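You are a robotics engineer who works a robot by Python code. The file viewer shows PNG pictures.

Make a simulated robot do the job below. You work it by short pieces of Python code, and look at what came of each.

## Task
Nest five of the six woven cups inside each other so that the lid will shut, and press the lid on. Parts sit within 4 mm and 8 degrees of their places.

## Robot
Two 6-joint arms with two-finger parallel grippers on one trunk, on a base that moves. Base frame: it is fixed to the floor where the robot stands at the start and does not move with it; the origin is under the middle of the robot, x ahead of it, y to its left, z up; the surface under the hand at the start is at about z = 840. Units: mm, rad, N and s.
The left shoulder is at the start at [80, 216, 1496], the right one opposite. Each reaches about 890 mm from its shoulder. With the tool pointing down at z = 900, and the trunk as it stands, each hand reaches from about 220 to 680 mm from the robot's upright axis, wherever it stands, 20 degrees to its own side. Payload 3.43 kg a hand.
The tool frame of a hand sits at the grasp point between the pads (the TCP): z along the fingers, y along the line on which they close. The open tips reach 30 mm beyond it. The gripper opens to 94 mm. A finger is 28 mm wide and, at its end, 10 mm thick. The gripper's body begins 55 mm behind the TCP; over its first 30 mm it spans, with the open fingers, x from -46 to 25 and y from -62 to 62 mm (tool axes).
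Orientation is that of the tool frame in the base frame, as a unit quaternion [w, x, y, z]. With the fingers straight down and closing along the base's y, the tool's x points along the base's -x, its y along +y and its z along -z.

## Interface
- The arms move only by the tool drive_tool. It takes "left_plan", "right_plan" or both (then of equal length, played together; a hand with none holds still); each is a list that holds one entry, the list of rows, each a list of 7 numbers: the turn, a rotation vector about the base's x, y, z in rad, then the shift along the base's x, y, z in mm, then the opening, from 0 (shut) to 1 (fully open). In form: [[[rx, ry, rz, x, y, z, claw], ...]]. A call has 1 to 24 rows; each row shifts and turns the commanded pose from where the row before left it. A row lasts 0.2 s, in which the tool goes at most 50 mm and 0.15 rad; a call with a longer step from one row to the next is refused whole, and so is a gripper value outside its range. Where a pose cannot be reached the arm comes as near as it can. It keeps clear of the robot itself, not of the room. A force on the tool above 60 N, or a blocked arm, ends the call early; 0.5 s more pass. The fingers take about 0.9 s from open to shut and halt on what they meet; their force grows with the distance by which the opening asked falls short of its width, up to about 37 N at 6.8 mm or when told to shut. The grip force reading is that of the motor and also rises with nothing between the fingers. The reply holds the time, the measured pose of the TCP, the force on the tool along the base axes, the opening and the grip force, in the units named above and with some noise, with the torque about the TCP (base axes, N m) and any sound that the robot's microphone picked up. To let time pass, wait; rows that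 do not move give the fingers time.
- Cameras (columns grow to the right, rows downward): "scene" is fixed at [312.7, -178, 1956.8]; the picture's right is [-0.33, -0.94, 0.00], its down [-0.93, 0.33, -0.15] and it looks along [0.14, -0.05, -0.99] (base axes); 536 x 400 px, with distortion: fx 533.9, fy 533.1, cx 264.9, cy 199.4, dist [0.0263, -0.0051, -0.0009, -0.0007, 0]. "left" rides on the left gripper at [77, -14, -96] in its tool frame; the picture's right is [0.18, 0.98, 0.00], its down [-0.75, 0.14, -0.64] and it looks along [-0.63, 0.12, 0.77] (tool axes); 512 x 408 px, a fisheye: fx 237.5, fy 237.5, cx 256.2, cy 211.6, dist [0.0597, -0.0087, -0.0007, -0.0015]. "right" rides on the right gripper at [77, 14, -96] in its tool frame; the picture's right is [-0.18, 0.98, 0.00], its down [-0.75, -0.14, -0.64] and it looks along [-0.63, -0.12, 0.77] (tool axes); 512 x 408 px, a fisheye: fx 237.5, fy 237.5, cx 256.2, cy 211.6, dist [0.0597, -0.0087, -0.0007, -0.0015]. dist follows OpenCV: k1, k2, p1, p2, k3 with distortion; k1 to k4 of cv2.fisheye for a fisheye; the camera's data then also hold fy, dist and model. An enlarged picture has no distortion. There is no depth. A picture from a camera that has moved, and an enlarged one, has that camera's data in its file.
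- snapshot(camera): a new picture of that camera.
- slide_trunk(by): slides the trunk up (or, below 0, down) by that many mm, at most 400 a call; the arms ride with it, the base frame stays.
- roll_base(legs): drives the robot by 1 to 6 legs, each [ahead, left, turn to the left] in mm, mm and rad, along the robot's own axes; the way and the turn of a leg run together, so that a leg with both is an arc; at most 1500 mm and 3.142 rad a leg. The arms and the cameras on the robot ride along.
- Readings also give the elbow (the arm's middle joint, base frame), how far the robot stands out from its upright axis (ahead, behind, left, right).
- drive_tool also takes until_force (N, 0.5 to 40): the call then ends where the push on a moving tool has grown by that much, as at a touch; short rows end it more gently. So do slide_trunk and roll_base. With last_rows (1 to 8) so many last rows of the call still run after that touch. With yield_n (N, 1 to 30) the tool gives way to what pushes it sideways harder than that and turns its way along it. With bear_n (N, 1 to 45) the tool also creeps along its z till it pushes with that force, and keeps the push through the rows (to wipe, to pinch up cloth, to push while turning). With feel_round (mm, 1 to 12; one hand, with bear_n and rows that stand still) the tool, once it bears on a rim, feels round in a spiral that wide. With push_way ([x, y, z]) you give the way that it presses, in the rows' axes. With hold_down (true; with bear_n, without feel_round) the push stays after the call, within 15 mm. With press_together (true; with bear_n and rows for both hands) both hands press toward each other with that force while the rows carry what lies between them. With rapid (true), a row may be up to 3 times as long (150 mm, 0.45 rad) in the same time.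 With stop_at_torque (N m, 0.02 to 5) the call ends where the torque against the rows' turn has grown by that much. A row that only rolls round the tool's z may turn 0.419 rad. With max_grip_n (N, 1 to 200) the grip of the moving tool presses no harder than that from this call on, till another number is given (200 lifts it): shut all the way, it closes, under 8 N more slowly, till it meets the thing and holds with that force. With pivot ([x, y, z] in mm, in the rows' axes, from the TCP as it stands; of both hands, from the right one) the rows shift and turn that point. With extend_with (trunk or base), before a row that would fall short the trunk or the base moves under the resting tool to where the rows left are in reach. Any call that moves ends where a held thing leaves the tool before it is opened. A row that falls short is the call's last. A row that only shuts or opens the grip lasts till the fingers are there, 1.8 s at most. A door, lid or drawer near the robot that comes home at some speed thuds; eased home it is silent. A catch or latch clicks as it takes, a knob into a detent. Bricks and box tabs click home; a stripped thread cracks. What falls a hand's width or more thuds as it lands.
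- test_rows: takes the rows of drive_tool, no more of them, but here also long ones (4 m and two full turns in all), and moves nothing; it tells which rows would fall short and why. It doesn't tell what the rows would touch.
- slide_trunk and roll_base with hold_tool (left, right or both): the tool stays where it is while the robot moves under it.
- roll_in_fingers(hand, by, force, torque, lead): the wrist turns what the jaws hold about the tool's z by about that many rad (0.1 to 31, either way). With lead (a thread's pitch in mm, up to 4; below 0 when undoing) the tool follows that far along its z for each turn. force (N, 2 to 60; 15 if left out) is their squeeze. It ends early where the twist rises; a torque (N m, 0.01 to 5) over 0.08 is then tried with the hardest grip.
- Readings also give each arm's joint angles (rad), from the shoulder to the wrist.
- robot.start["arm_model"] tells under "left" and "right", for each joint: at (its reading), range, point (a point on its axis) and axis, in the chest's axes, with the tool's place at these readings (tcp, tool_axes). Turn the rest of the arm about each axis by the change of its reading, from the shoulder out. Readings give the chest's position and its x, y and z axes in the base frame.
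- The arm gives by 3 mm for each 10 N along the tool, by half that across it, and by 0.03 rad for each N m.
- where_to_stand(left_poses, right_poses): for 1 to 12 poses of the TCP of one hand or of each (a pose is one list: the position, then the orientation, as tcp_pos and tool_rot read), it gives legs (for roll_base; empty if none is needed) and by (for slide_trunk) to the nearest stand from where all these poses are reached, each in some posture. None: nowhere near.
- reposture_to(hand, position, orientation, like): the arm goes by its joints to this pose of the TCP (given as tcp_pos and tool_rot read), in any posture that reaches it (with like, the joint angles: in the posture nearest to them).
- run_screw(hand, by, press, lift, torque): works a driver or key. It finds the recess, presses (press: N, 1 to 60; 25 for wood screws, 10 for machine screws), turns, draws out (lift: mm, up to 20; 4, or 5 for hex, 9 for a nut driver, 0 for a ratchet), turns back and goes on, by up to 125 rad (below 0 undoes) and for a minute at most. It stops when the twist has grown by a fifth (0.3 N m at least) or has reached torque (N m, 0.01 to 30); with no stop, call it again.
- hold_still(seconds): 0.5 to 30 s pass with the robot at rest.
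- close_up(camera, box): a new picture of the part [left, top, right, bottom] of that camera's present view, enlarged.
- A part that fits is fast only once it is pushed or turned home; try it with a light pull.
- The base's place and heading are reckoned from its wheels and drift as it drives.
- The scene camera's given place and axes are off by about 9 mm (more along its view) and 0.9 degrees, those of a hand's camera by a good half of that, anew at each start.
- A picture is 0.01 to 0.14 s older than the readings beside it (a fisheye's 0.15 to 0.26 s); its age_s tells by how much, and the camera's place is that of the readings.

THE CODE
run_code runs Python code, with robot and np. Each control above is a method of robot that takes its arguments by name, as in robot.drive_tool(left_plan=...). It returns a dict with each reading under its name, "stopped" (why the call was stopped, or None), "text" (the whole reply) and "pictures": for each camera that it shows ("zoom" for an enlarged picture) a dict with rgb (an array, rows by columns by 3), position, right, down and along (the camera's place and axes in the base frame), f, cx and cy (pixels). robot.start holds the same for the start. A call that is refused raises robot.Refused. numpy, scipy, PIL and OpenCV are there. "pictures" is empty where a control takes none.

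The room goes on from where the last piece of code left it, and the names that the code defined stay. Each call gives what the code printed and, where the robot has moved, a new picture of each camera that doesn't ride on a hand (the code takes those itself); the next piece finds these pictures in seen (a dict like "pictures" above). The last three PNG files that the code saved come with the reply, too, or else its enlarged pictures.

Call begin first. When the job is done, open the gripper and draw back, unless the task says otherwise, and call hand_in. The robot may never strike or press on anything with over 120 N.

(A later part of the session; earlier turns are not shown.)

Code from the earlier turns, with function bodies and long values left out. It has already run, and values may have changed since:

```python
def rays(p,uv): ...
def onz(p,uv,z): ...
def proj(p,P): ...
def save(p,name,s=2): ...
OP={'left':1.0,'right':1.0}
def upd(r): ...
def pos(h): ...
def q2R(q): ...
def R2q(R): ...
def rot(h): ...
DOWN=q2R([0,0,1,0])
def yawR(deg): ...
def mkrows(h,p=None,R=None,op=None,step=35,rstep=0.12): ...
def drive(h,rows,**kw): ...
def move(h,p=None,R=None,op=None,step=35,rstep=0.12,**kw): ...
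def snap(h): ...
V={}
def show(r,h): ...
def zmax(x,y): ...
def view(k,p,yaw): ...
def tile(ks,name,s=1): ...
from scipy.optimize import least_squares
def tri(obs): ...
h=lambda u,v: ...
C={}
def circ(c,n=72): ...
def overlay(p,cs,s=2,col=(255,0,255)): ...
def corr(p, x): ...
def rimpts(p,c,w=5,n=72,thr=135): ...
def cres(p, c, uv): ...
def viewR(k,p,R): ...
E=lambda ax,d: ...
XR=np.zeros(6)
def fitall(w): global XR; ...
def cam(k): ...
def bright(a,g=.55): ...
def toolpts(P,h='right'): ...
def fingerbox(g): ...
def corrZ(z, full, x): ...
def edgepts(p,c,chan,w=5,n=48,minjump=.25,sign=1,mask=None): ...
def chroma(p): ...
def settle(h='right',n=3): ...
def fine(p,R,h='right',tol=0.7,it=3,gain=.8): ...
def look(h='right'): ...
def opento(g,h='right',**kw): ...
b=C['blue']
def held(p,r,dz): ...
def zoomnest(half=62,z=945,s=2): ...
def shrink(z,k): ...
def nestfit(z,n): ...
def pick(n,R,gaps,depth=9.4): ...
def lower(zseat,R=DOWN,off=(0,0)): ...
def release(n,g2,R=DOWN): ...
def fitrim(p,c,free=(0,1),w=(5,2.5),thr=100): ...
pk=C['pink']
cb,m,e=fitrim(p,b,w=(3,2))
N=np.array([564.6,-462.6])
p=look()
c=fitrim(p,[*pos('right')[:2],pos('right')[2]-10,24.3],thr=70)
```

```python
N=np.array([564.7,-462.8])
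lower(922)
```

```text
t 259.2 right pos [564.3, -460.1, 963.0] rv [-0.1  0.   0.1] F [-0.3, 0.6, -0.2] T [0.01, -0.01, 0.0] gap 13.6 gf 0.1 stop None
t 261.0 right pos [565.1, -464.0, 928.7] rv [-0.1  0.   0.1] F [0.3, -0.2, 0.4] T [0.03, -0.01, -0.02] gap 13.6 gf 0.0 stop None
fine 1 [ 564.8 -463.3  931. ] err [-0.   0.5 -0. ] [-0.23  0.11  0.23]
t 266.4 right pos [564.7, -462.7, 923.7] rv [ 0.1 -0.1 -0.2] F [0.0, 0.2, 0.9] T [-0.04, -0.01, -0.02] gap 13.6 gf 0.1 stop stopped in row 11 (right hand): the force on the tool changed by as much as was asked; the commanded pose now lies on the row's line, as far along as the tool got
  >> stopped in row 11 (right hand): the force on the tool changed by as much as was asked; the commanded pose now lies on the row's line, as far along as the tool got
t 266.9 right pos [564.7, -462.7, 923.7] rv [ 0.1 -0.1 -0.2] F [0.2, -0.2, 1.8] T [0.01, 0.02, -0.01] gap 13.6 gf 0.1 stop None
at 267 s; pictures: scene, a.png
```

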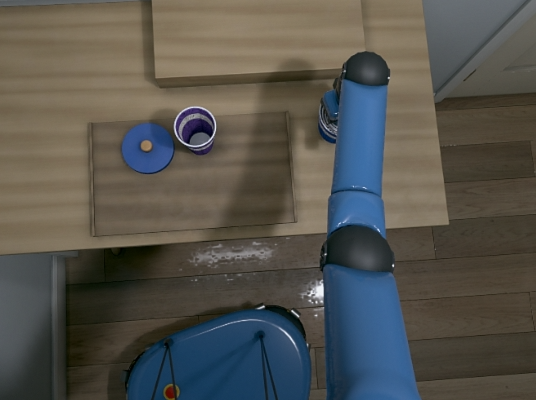

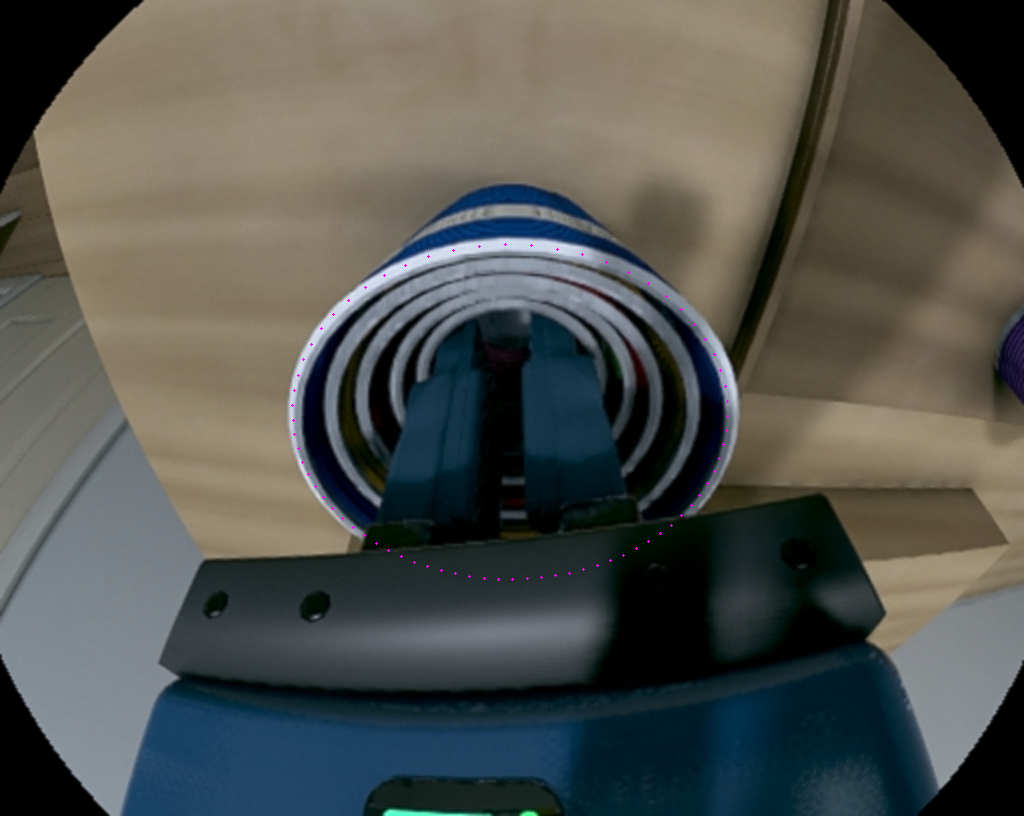

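```python
release(5,0)
move('right',[570,-330,1060],DOWN,op=0.6);move('right',[560,-180,1065],DOWN);move('right',[580,-60,1060],DOWN);settle(n=1)
V['t']=snap('right')
move('right',[645,-71,1050],DOWN);settle(n=1)
V['u']=snap('right')
def zoomat(c,half):
    full=snap('right');pc=corr(full,XR);uv=proj(pc,circ([*c[:3],half]));l,t=uv.min(0);r_,bt=uv.max(0)
    zz=robot.close_up(camera='right',box=[int(max(l,0)),int(max(t,0)),int(r_),int(bt)])['pictures']['zoom']
    return corrZ(zz,full,XR)
Z1=zoomat([645,-71,865],70);save(Z1,'b.png')
```

```text
t 267.8 right pos [566.2, -464.5, 922.8] rv [ 0.1 -0.1 -0.2] F [-1.5, 0.4, 0.9] T [0.0, 0.01, -0.02] gap 7.5 gf 0.1 stop None
t 268.6 right pos [566.5, -464.4, 922.6] rv [ 0.1 -0.1 -0.2] F [-0.6, -0.1, 0.6] T [0.02, 0.0, 0.0] gap 0.0 gf 26.8 stop None
t 270.4 right pos [565.9, -462.9, 978.4] rv [ 0.1 -0.1 -0.2] F [-0.3, 0.4, -0.3] T [-0.02, 0.02, 0.02] gap 0.0 gf 26.9 stop None
t 271.6 right pos [573.1, -464.5, 1044.4] rv [ 0.1 -0.1 -0.2] F [0.8, -0.3, -0.9] T [-0.02, -0.03, 0.0] gap 0.0 gf 26.1 stop None
blue [ 564.9 -463.7  944.2   48. ] 57 0.08
yellow rel. to blue [  1.1  -0.5 -10.4] 65 0.14
red rel. to blue [  1.4  -1.2 -18.6] 72 0.07
green rel. to blue [  1.8  -0.4 -27.3] 72 0.04
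pink rel. to blue [  2.9  -1.2 -37.5] 72 0.04
t 273.5 right pos [571.6, -328.9, 1059.1] rv [-0.1  0.1  0.2] F [-0.5, -0.3, 1.1] T [0.0, 0.03, 0.02] gap 56.5 gf 0.1 stop None
t 275.1 right pos [558.6, -179.7, 1069.5] rv [-0.1  0.1  0.2] F [-0.3, -0.2, 0.4] T [0.0, -0.01, -0.03] gap 56.5 gf 0.1 stop None
t 276.5 right pos [578.6, -59.8, 1057.8] rv [ 0.2 -0.3 -0.2] F [0.3, 0.4, 0.9] T [0.01, 0.01, 0.01] gap 56.5 gf 0.1 stop None
t 278.0 right pos [647.2, -72.3, 1051.8] rv [ 0.   0.3 -0.3] F [0.3, 0.0, -1.0] T [-0.01, -0.01, 0.03] gap 56.5 gf 0.0 stop None
at 278 s; pictures: scene, a.png, b.png
```

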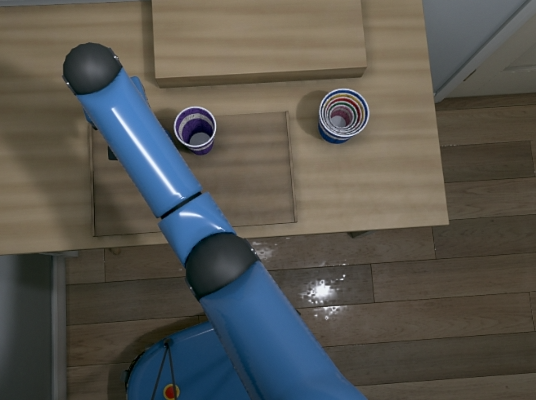

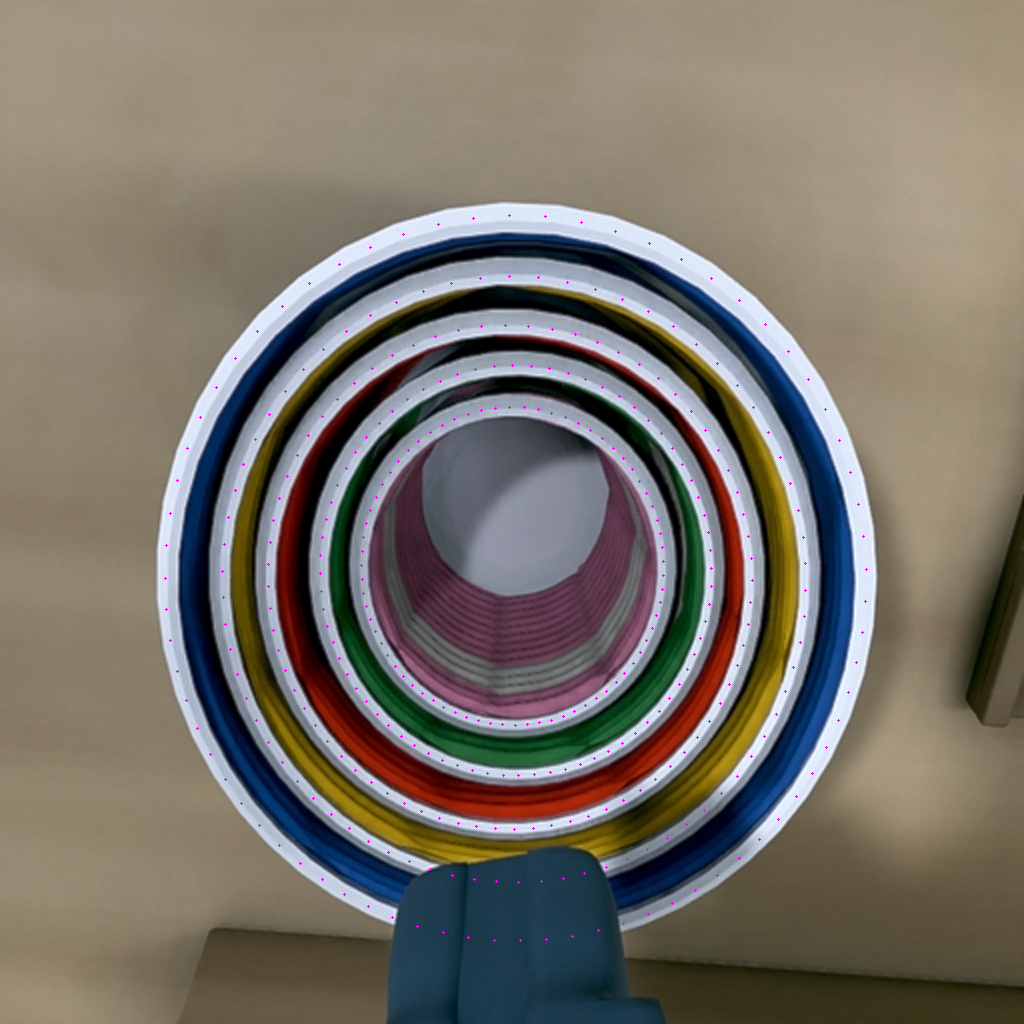

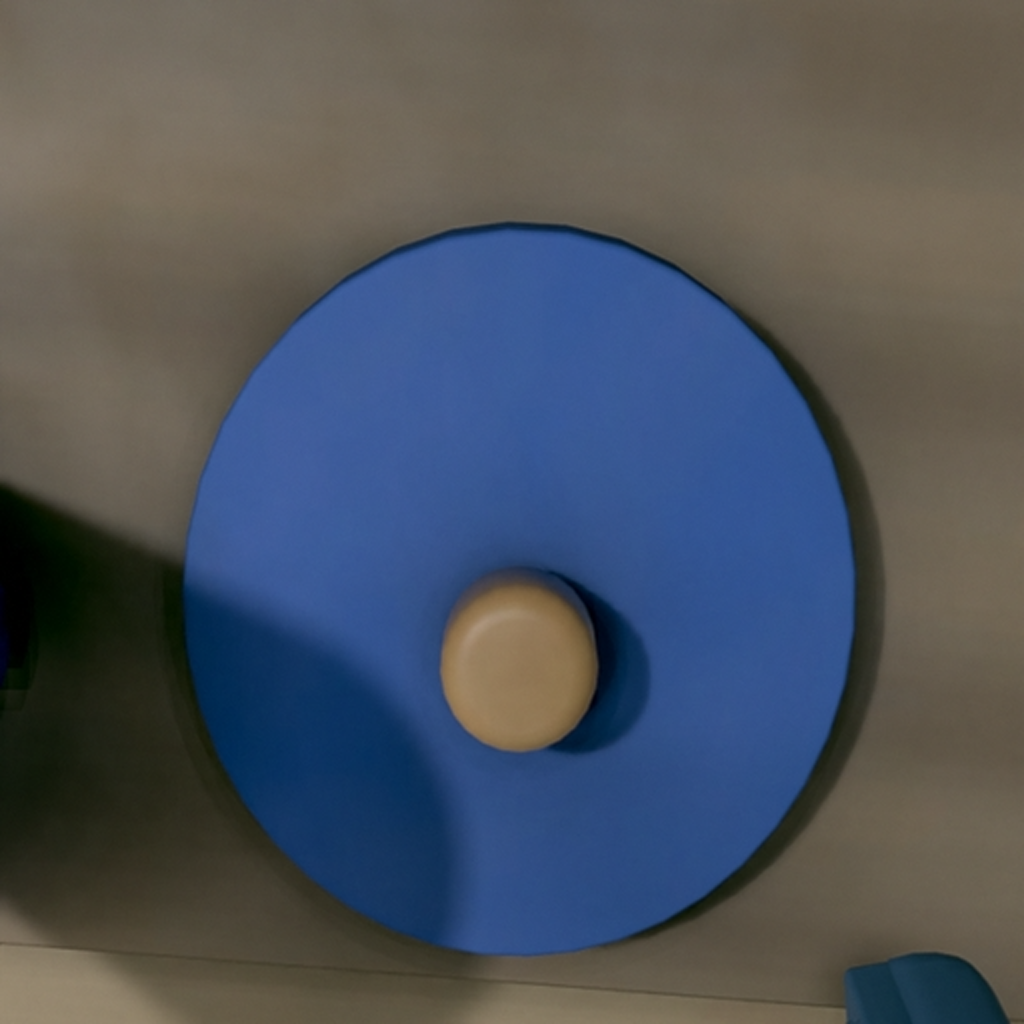

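```python
def blueness(p):
    a=p['rgb'].astype(float);return (a[...,2]-a[...,0])/(a[...,2]+a[...,0]+10)
lid=np.array([645,-71,866,52.])
ks=['b','c','d','e','f','t','u']
for w in(5,2.5,2):
    O=[]
    for k in ks:
        p=cam(k);P=circ(lid,48);d=P[:,:2]-lid[:2];v=lid[:2]-p['position'][:2]
        m=(d@v)>-0.1*np.linalg.norm(v)*lid[3]
        uv=edgepts(p,lid,blueness(p),w,mask=m,minjump=.15,sign=-1)
        if len(uv)>8:O.append((p,uv))
    s=least_squares(lambda x:np.concatenate([cres(p,x,uv) for p,uv in O]),lid,loss='soft_l1',f_scale=.3);lid=s.x
print('lid top',lid.round(1),len(O),np.median(abs(s.fun)))
move('right',[645,-40,1050],yawR(-50));move('right',[640,20,1020],yawR(-95));settle(n=1)
Z2=zoomat([645,-71,865],70)
move('right',[640,40,960],yawR(-95));settle(n=1)
Z3=zoomat([645,-71,865],70)
save(overlay(Z2,[lid]),'a.png',1);save(overlay(Z3,[lid]),'b.png',1)
```

```text
lid top [646.4 -71.  862.   54.6] 7 0.25112602217130847
t 280.6 right pos [643.3, -39.3, 1049.1] rv [  0.   -0.5 -49.8] F [0.3, -0.7, -0.2] T [0.02, -0.01, -0.06] gap 56.5 gf 0.1 stop None
t 282.6 right pos [640.5, 19.7, 1020.6] rv [ -0.1   0.3 -95. ] F [-0.2, -0.6, 1.0] T [0.02, 0.02, 0.03] gap 56.5 gf 0.0 stop None
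t 284.1 right pos [639.6, 30.0, 984.1] rv [  0.    0.3 -94.8] F [-0.2, 0.3, 0.2] T [0.0, -0.01, 0.03] gap 56.5 gf 0.1 stop None
  >> right hand out of reach, approached as far as the arm can: row 2 (row 2: the arm is stretched; short by 24.0 mm and 0.0 rad)
at 285 s; pictures: scene, a.png, b.png
```

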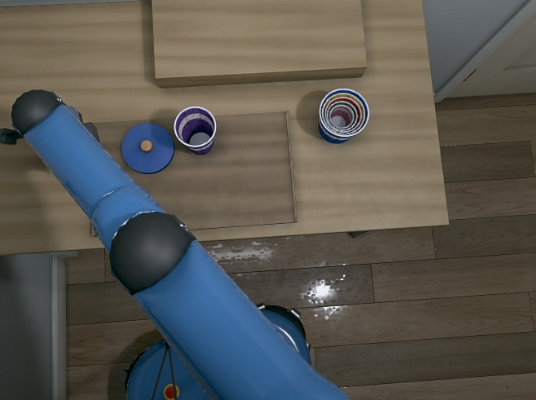

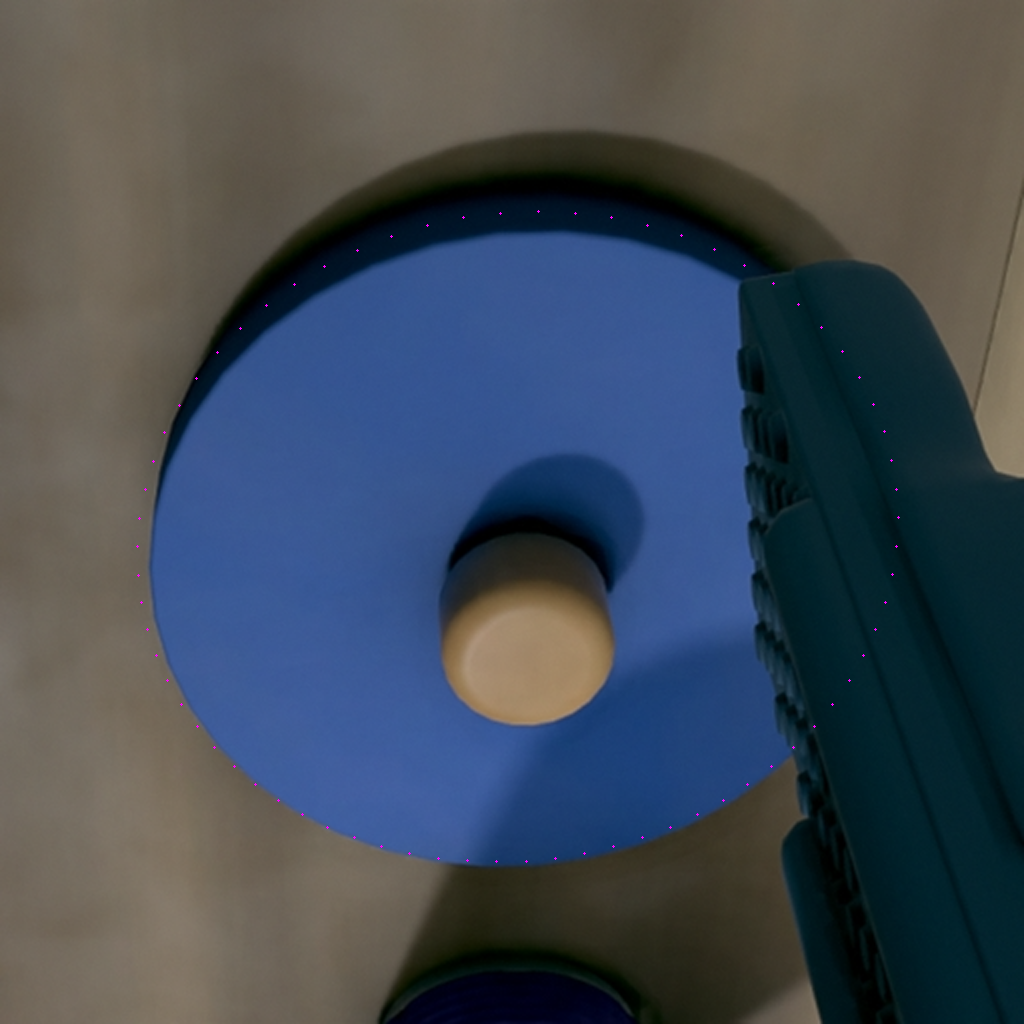

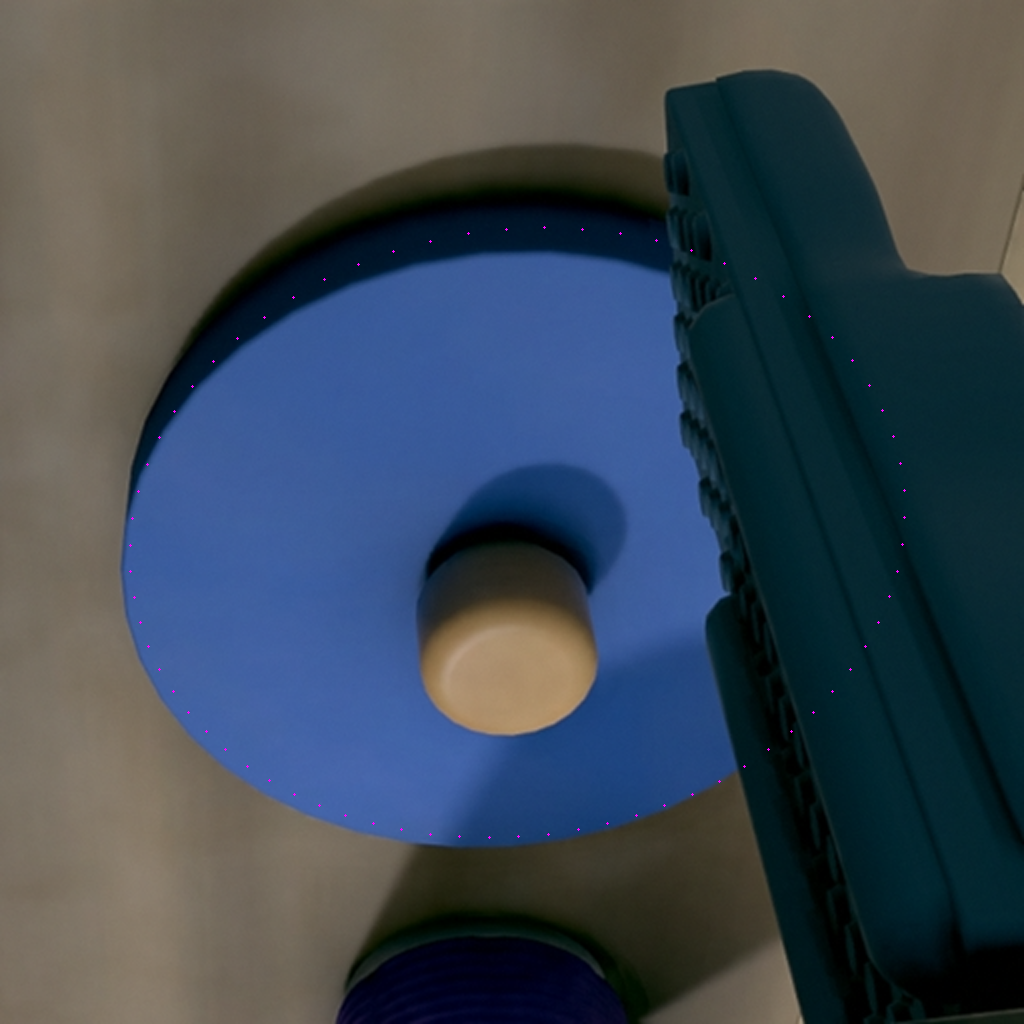

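```python
def Bch(p): 
    a=p['rgb'].astype(float);return np.clip((a[...,2]-a[...,0])/60,0,1)
lid=np.array([646,-71,865,53.5])
for w in(12,5):
    O=[]
    for p in(Z1,Z2,Z3):
        uv=edgepts(p,lid,Bch(p),w,minjump=.25,sign=-1,n=72);O.append((p,uv))
    s=least_squares(lambda x:np.concatenate([cres(p,x,uv) for p,uv in O]),lid,loss='cauchy',f_scale=1);lid=s.x
print('lid top',lid.round(1),np.median(abs(s.fun)))
print('knob top',tri([(Z1,h(519,675)),(Z2,h(529,663)),(Z3,h(509,678))]).round(1))
def zat(p,uv,c,r):
    d=rays(p,uv)[0];o=p['position'];ts=np.arange(50,500,.05);P=o+ts[:,None]*d;i=np.argmax(np.hypot(*(P[:,:2]-c[:2]).T)<r);return P[i].round(1)
print('skirt top/bottom',zat(Z3,h(540,251),lid,lid[3]),zat(Z3,h(545,203),lid,lid[3]))
print('knob width',np.linalg.norm(np.diff(onz(Z1,[h(441,665),h(598,665)],881),axis=0)))
move('right',[600,-30,1060],yawR(-60),op=1.0);move('right',[580,-200,1070],yawR(-60));move('right',[570,-400,1060],yawR(-90))
NZ=[]
for yw in(-90,-165):
    d=np.radians(yw);move('right',[564.7+15*np.cos(d),-463+15*np.sin(d),1040],yawR(yw));settle(n=1)
    p,z=zoomnest();o=nestfit(z,5);NZ.append((z,o))
save(overlay(z,o),'a.png',1)
```

```text
lid top [647.9 -70.9 865.   53.4] 0.8450883397448923
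knob top [646.3 -70.2 886.2]
skirt top/bottom [659.5 -18.7 866.9] [661.3 -19.2 854.6]
knob width 23.827480846972502
t 286.6 right pos [599.9, -30.0, 1059.2] rv [  0.1  -0.1 -60.5] F [-0.2, -0.1, 0.0] T [0.01, 0.01, -0.02] gap 93.3 gf 0.1 stop None
t 288.2 right pos [579.4, -197.2, 1068.6] rv [ -0.1   0.1 -59.8] F [-0.1, -0.3, 0.3] T [0.01, 0.0, 0.0] gap 93.3 gf 0.1 stop None
t 289.9 right pos [570.7, -400.4, 1063.2] rv [  0.3   0.1 -89.8] F [0.3, 0.0, -0.5] T [0.01, -0.02, 0.04] gap 93.3 gf 0.0 stop None
t 291.1 right pos [564.0, -480.1, 1039.2] rv [ -0.4   0.  -90.3] F [-0.2, -0.4, -0.4] T [0.01, 0.0, 0.01] gap 93.3 gf 0.1 stop None
blue [ 564.6 -464.   944.1   48. ] 62 0.14
yellow rel. to blue [ -0.3  -1.3 -10.5] 72 0.09
red rel. to blue [  0.   -2.  -18.7] 71 0.05
green rel. to blue [  0.2  -1.4 -27.6] 72 0.04
pink rel. to blue [  0.6  -2.6 -37.7] 71 0.07
t 294.1 right pos [549.5, -464.6, 1038.9] rv [  -0.3   -0.8 -164.7] F [-0.5, -0.7, -0.2] T [0.02, 0.01, -0.01] gap 93.3 gf 0.0 stop None
blue [ 563.8 -463.7  947.1   48. ] 61 0.15
yellow rel. to blue [ -1.1  -0.3 -10.9] 72 0.1
red rel. to blue [ -0.7  -1.1 -19.3] 72 0.11
green rel. to blue [ -0.6  -0.3 -28.1] 72 0.06
pink rel. to blue [ -0.9  -1.1 -38.6] 72 0.04
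at 295 s; pictures: scene, a.png
```

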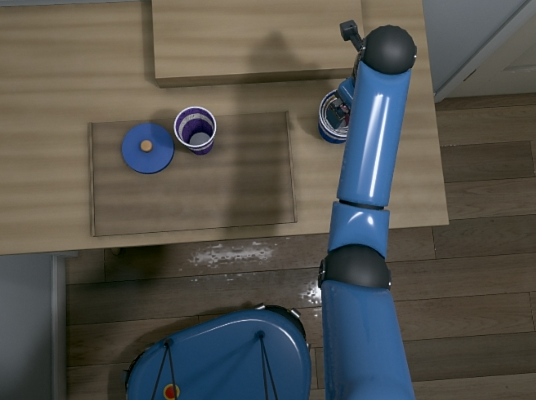

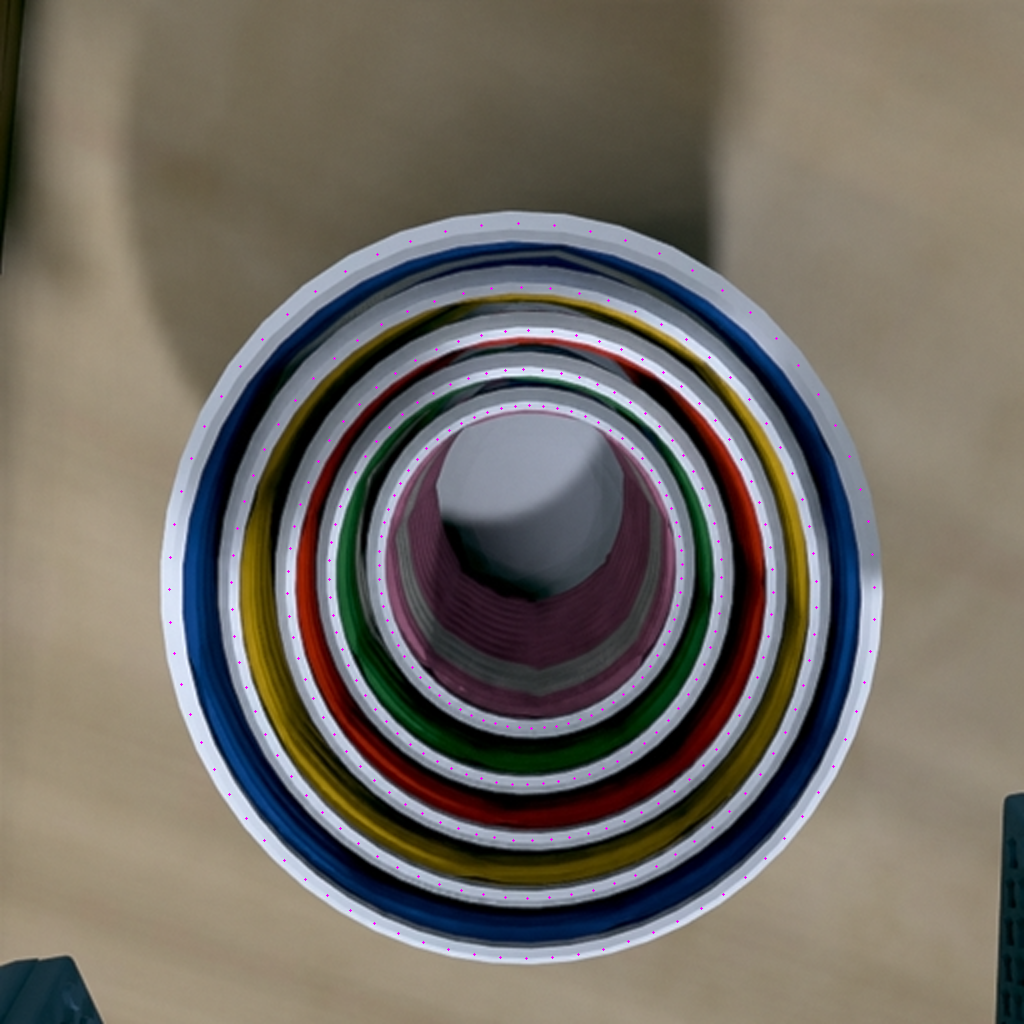

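```python
RL=yawR(-100);lid=np.array([646.5,-70.7,866,53.4])
move('right',[570,-400,1070],RL,op=0.5);move('right',[590,-200,1075],RL);move('right',[lid[0],lid[1],1080],RL)
r=upd(robot.slide_trunk(by=-80));show(r,'right');print(r['chest position'],r['left_tcp_pos'])
fine([lid[0],lid[1],985],RL,tol=1.2,it=2)
print(robot.test_rows(right_plan=[[[0,0,0,0,0,-90,.5]]])['text'])
Z4=zoomat([645,-71,865],70);save(overlay(Z4,[lid,[lid[0],lid[1],886,9]]),'a.png',1)
save(overlay(look(),[C['purple']]),'b.png',1)
```

```text
t 297.2 right pos [570.4, -400.9, 1071.4] rv [-1.000e-01  1.000e-01 -1.003e+02] F [0.1, -0.4, 0.3] T [0.0, 0.05, -0.03] gap 46.4 gf 0.1 stop None
t 298.9 right pos [590.5, -199.3, 1072.8] rv [  0.1   0.1 -99.8] F [-0.2, 0.0, -0.6] T [-0.02, -0.01, 0.02] gap 46.4 gf 0.1 stop None
t 300.4 right pos [646.3, -70.8, 1080.9] rv [  0.1   0.1 -99.8] F [-0.4, 0.2, 0.1] T [0.03, 0.01, 0.0] gap 46.4 gf 0.1 stop None
t 302.0 right pos [646.4, -70.5, 1000.9] rv [  0.3   0.1 -99.8] F [-0.4, 0.5, 0.6] T [0.01, 0.01, 0.0] gap 46.4 gf 0.0 stop None
[1.3, 0.3, 1416.6] [578.3, 343.6, 1014.2]
fine 2 [645.6 -71.8 984.7] err [0.9 1.1 0.3] [-0.09 -0.07 -0.18]
every row is in reach
at 306 s; pictures: scene, a.png, b.png
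```

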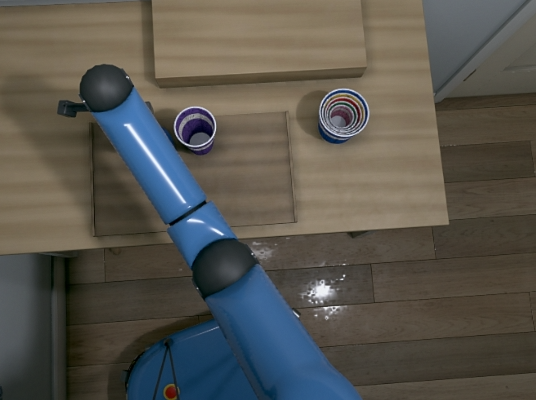

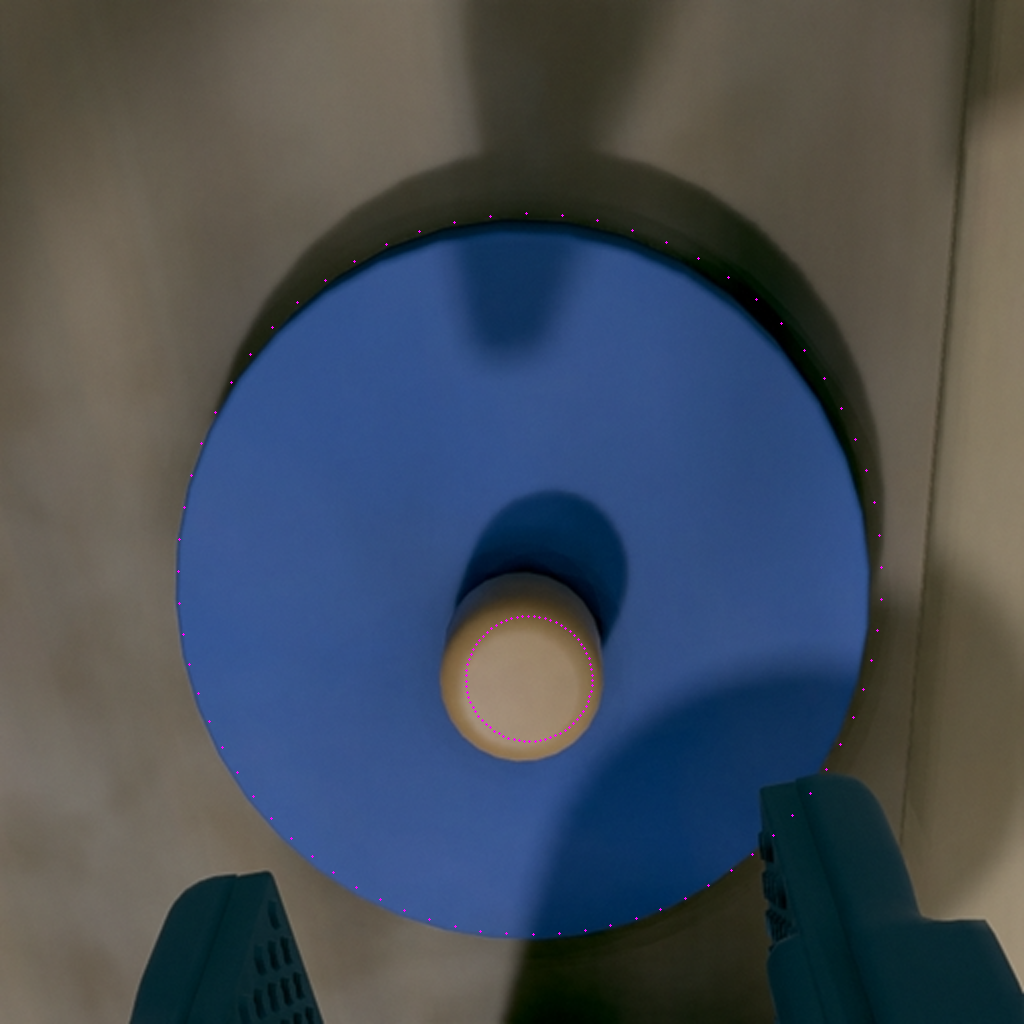

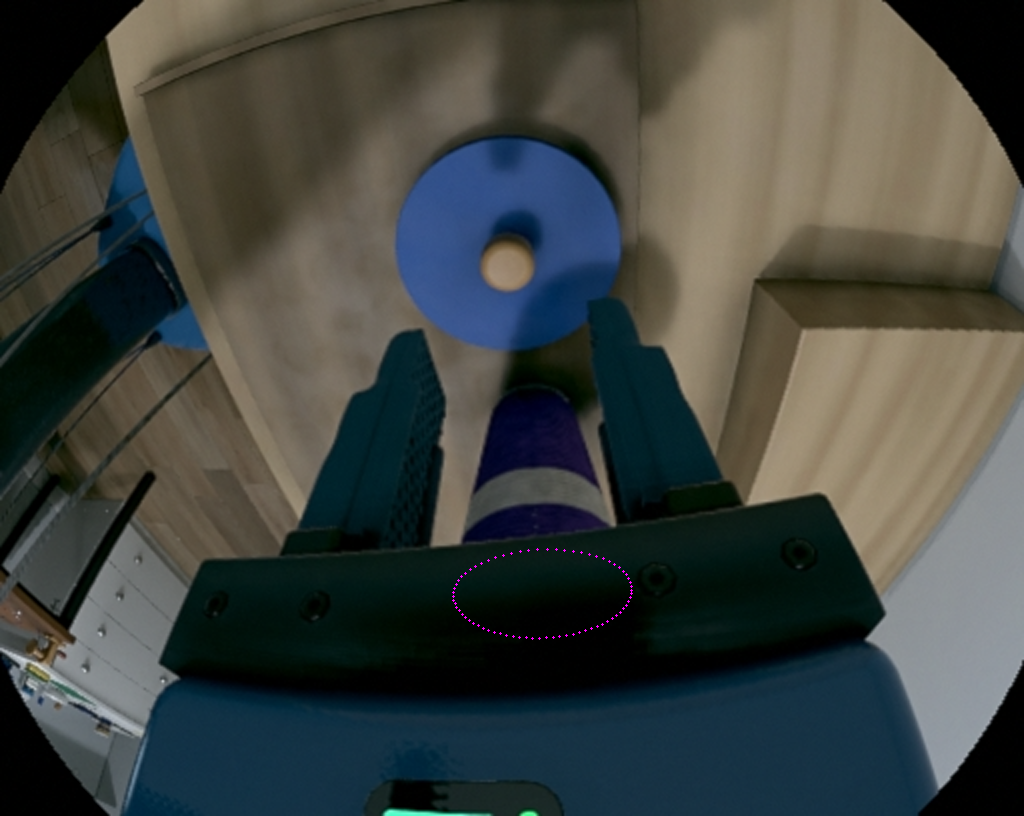

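```python
LT=[647,-71.6]
r=move('right',[*LT,925],RL,step=8,until_force=3)
assert not r['stopped']
a=robot.close_up(camera='scene',box=[100,60,240,180])['pictures']['zoom']
r=move('right',[*LT,900],RL,step=4,until_force=3)
fine([*LT,899.5],RL,tol=1,it=2,gain=.6)
a=robot.close_up(camera='scene',box=[100,60,240,180])['pictures']['zoom'];save(a,'a.png')
save(overlay(look(),[lid]),'b.png',1)
```

```text
t 308.8 right pos [647.1, -71.3, 924.5] rv [  0.    0.1 -99.8] F [-0.1, -0.5, 0.1] T [-0.01, -0.01, 0.02] gap 46.4 gf 0.0 stop None
t 310.7 right pos [648.1, -71.1, 899.8] rv [ 1.000e-01  4.000e-01 -1.003e+02] F [0.3, -0.6, -0.3] T [0.01, 0.01, -0.01] gap 46.4 gf 0.0 stop None
fine 2 [646.7 -71.4 900.5] err [ 0.3 -0.2 -1. ] [ 0.42  0.21 -0.18]
at 315 s; pictures: scene, a.png, b.png
```

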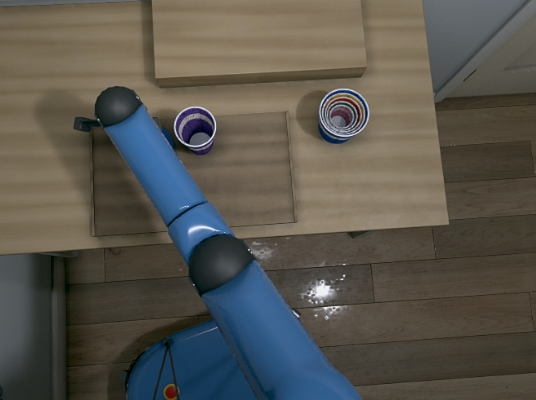

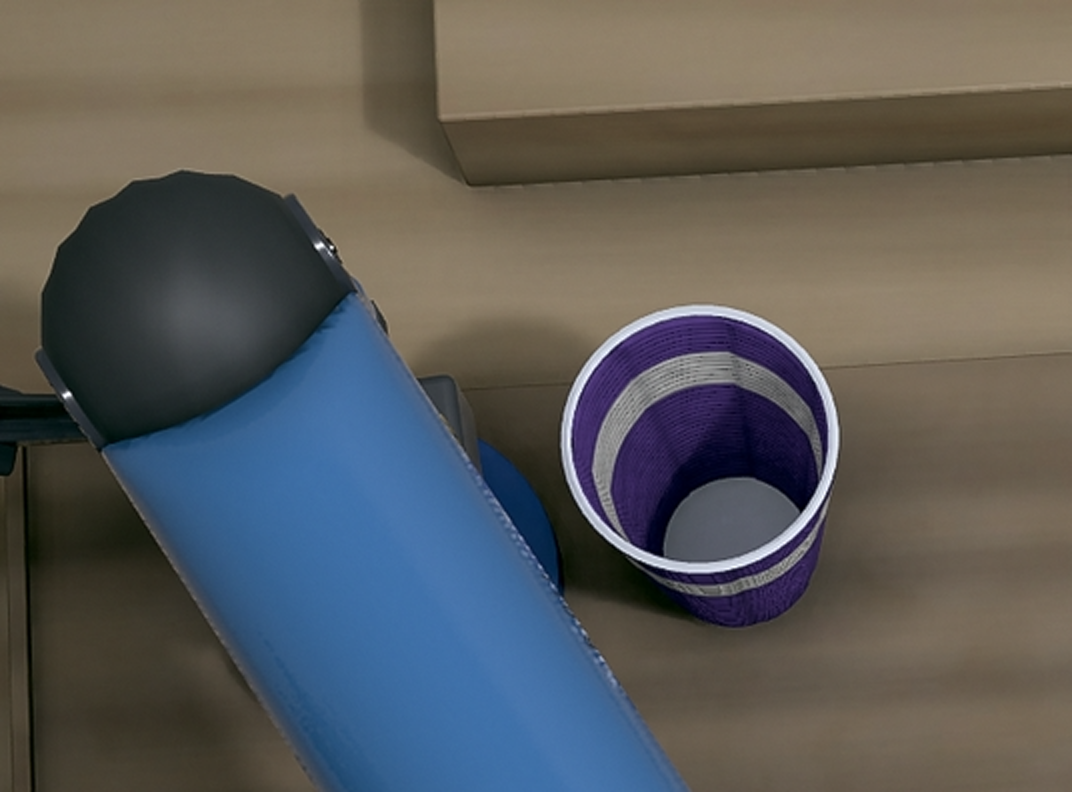

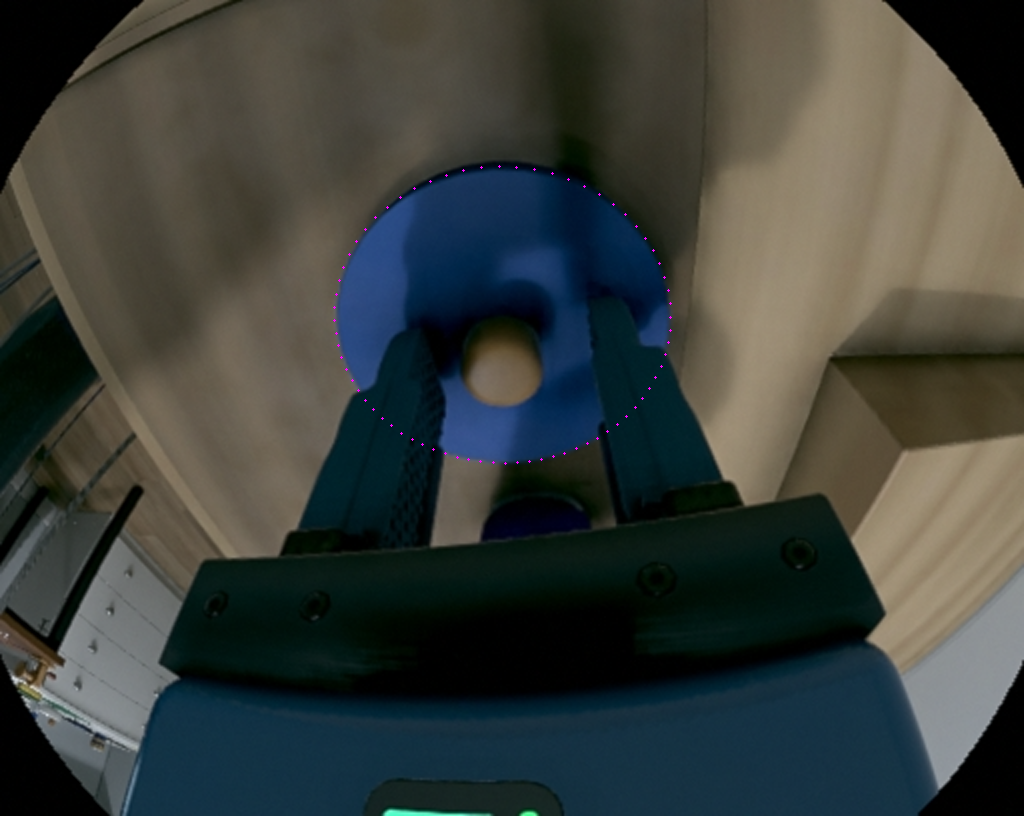

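```python
drive('right',[[0,0,0,-1,0,-1.5,OP['right']]])
opento(32);r=opento(0,max_grip_n=30)
settle(n=2);GP,GR=pos('right'),rot('right');print(GP,np.degrees((GR*RL.inv()).as_rotvec()))
ZG=zoomat([*GP[:2],866],66)
drive('right',[[0,0,0,0,0,4,0]]*3)
move('right',[645,-52,975],RL,step=10);settle(n=1)
ZH=zoomat([*pos('right')[:2],pos('right')[2]-33],66)
save(bright(ZG['rgb'],.7),'a.png');save(bright(ZH['rgb'],.7),'b.png')
```

```text
t 315.1 right pos [646.5, -71.1, 897.8] rv [ -0.1  -0.5 -99.8] F [0.0, -0.4, 0.0] T [-0.03, -0.02, -0.03] gap 46.4 gf 0.0 stop None
t 315.9 right pos [646.7, -70.3, 899.6] rv [  0.    0.  -99.8] F [-0.3, 0.3, 0.0] T [-0.01, 0.03, 0.01] gap 31.4 gf 0.2 stop None
t 317.1 right pos [646.7, -71.4, 898.7] rv [ -0.1   0.  -99.8] F [0.1, 0.4, 0.3] T [-0.02, 0.01, 0.0] gap 22.1 gf 29.6 stop None
[646.55 -71.4  898.55] [-0.07365948  0.08778395  0.18336154]
t 319.1 right pos [644.3, -70.1, 910.0] rv [ -0.1   0.  -99.8] F [-0.6, -0.2, -0.6] T [0.01, 0.02, -0.02] gap 22.1 gf 29.6 stop None
t 320.8 right pos [646.8, -52.2, 976.6] rv [ -0.1   0.  -99.8] F [-0.4, 0.0, 0.6] T [0.01, -0.02, 0.02] gap 22.1 gf 29.6 stop None
at 321 s; pictures: scene, a.png, b.png
```

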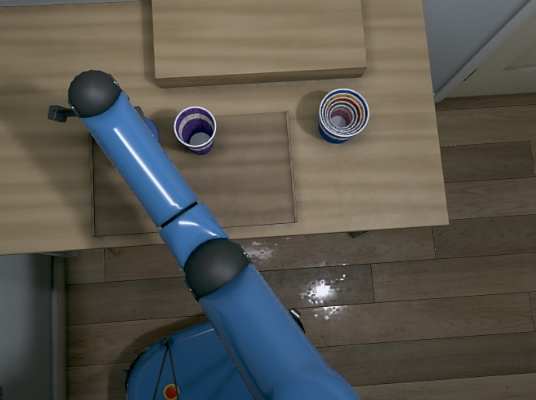

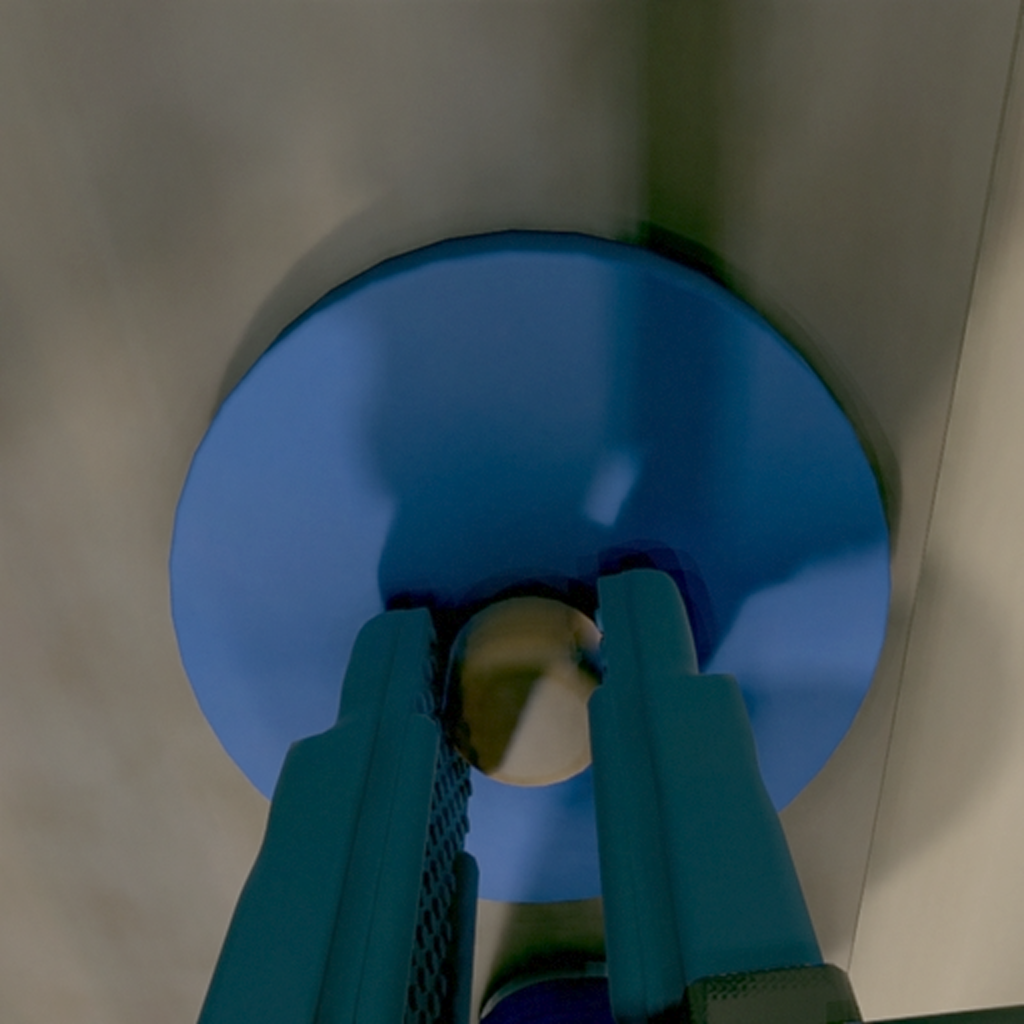

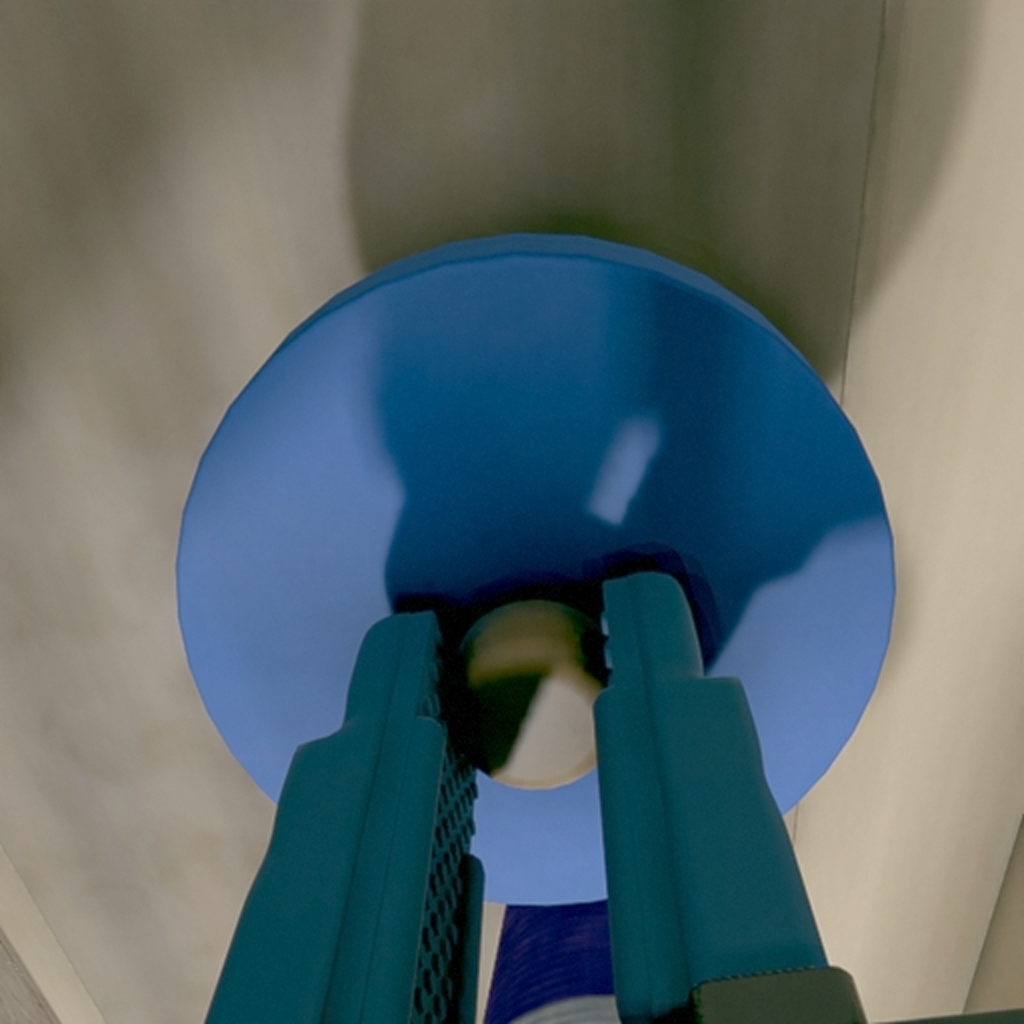

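```python
r=upd(robot.slide_trunk(by=80));show(r,'right')
move('right',[560,-50,1056],yawR(-70),step=20,rstep=.08)
move('right',[520,-180,1045],yawR(-35),step=20,rstep=.08)
move('right',[550,-340,1050],DOWN,step=20,rstep=.08);settle(n=1)
p=look();cb,m,e=fitrim(p,b,w=(2,2));print(cb.round(1),m,e)
assert m>25 and np.hypot(*(cb-b)[:2])<2.5
move('right',[*N,1050],DOWN,step=20);fine([*N,1045],DOWN,tol=1,it=2,gain=.6)
def lidfit(z,free=(0,1)):
    c=np.array([*pos('right')[:2],pos('right')[2]-32.5,53.4]);free=list(free)
    for w in(10,5,4):
        P=circ(c,96);v=c[:2]-z['position'][:2];m=((P[:,:2]-c[:2])@v)>-0.35*np.linalg.norm(v)*c[3]
        a=z['rgb'].astype(float);ch=np.clip((a[...,2]-a[...,0])/30,0,1)
        uv=edgepts(z,c,ch,w,minjump=.4,sign=-1,n=96,mask=m)
        def f(x):
            d=c.copy();d[free]=x;return cres(z,d,uv)
        s=least_squares(f,c[free],loss='cauchy',f_scale=.7);c[free]=s.x
    return c,len(uv),np.median(abs(s.fun)).round(2)
def both():
    full=snap('right');zz=robot.close_up(camera='right',box=[150,50,360,250])['pictures']['zoom'];return corrZ(zz,full,XR)
z=both();cl=lidfit(z);cb=fitrim(shrink(z,.5),b,w=(2.5,2));print(cl,cb,pos('right'),cl[0]-cb[0])
save(overlay(z,[cl[0],cb[0]]),'a.png',1)
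```

```text
t 322.9 right pos [647.8, -52.6, 1055.5] rv [  0.    0.  -99.8] F [0.0, 0.1, -1.1] T [-0.02, 0.02, 0.02] gap 22.1 gf 29.3 stop None
t 324.7 right pos [559.0, -49.7, 1057.2] rv [  0.   -0.2 -70.5] F [-0.5, -0.3, -0.4] T [0.0, -0.01, 0.01] gap 22.1 gf 29.0 stop None
t 326.8 right pos [519.5, -180.1, 1046.5] rv [ -0.1   0.1 -34.6] F [-0.2, -0.3, -0.7] T [0.01, -0.01, 0.0] gap 22.1 gf 29.7 stop None
t 329.1 right pos [549.9, -339.8, 1050.3] rv [ 0.2  0.2 -0.1] F [-0.2, -0.1, -0.6] T [0.02, -0.02, -0.01] gap 22.1 gf 29.2 stop None
[ 564.8 -462.6  944.8   48. ] 59 0.08
t 331.4 right pos [566.2, -462.8, 1048.2] rv [-0.2  0.  -0.2] F [-0.1, -0.5, -0.8] T [0.0, 0.01, -0.02] gap 22.1 gf 29.8 stop None
fine 2 [ 564.7 -462.9 1045.8] err [ 0.   0.1 -0.8] [ 0.    0.11 -0.23]
(array([ 563.31494168, -461.92747969, 1013.3       ,   53.4       ]), 30, np.float64(0.55)) (array([ 563.74306051, -463.07995835,  944.76627427,   47.96118849]), 17, 0.14) [ 564.7 -462.9 1045.8] [-0.42811883  1.15247866 68.53372573  5.43881151]
at 336 s; pictures: scene, a.png
```

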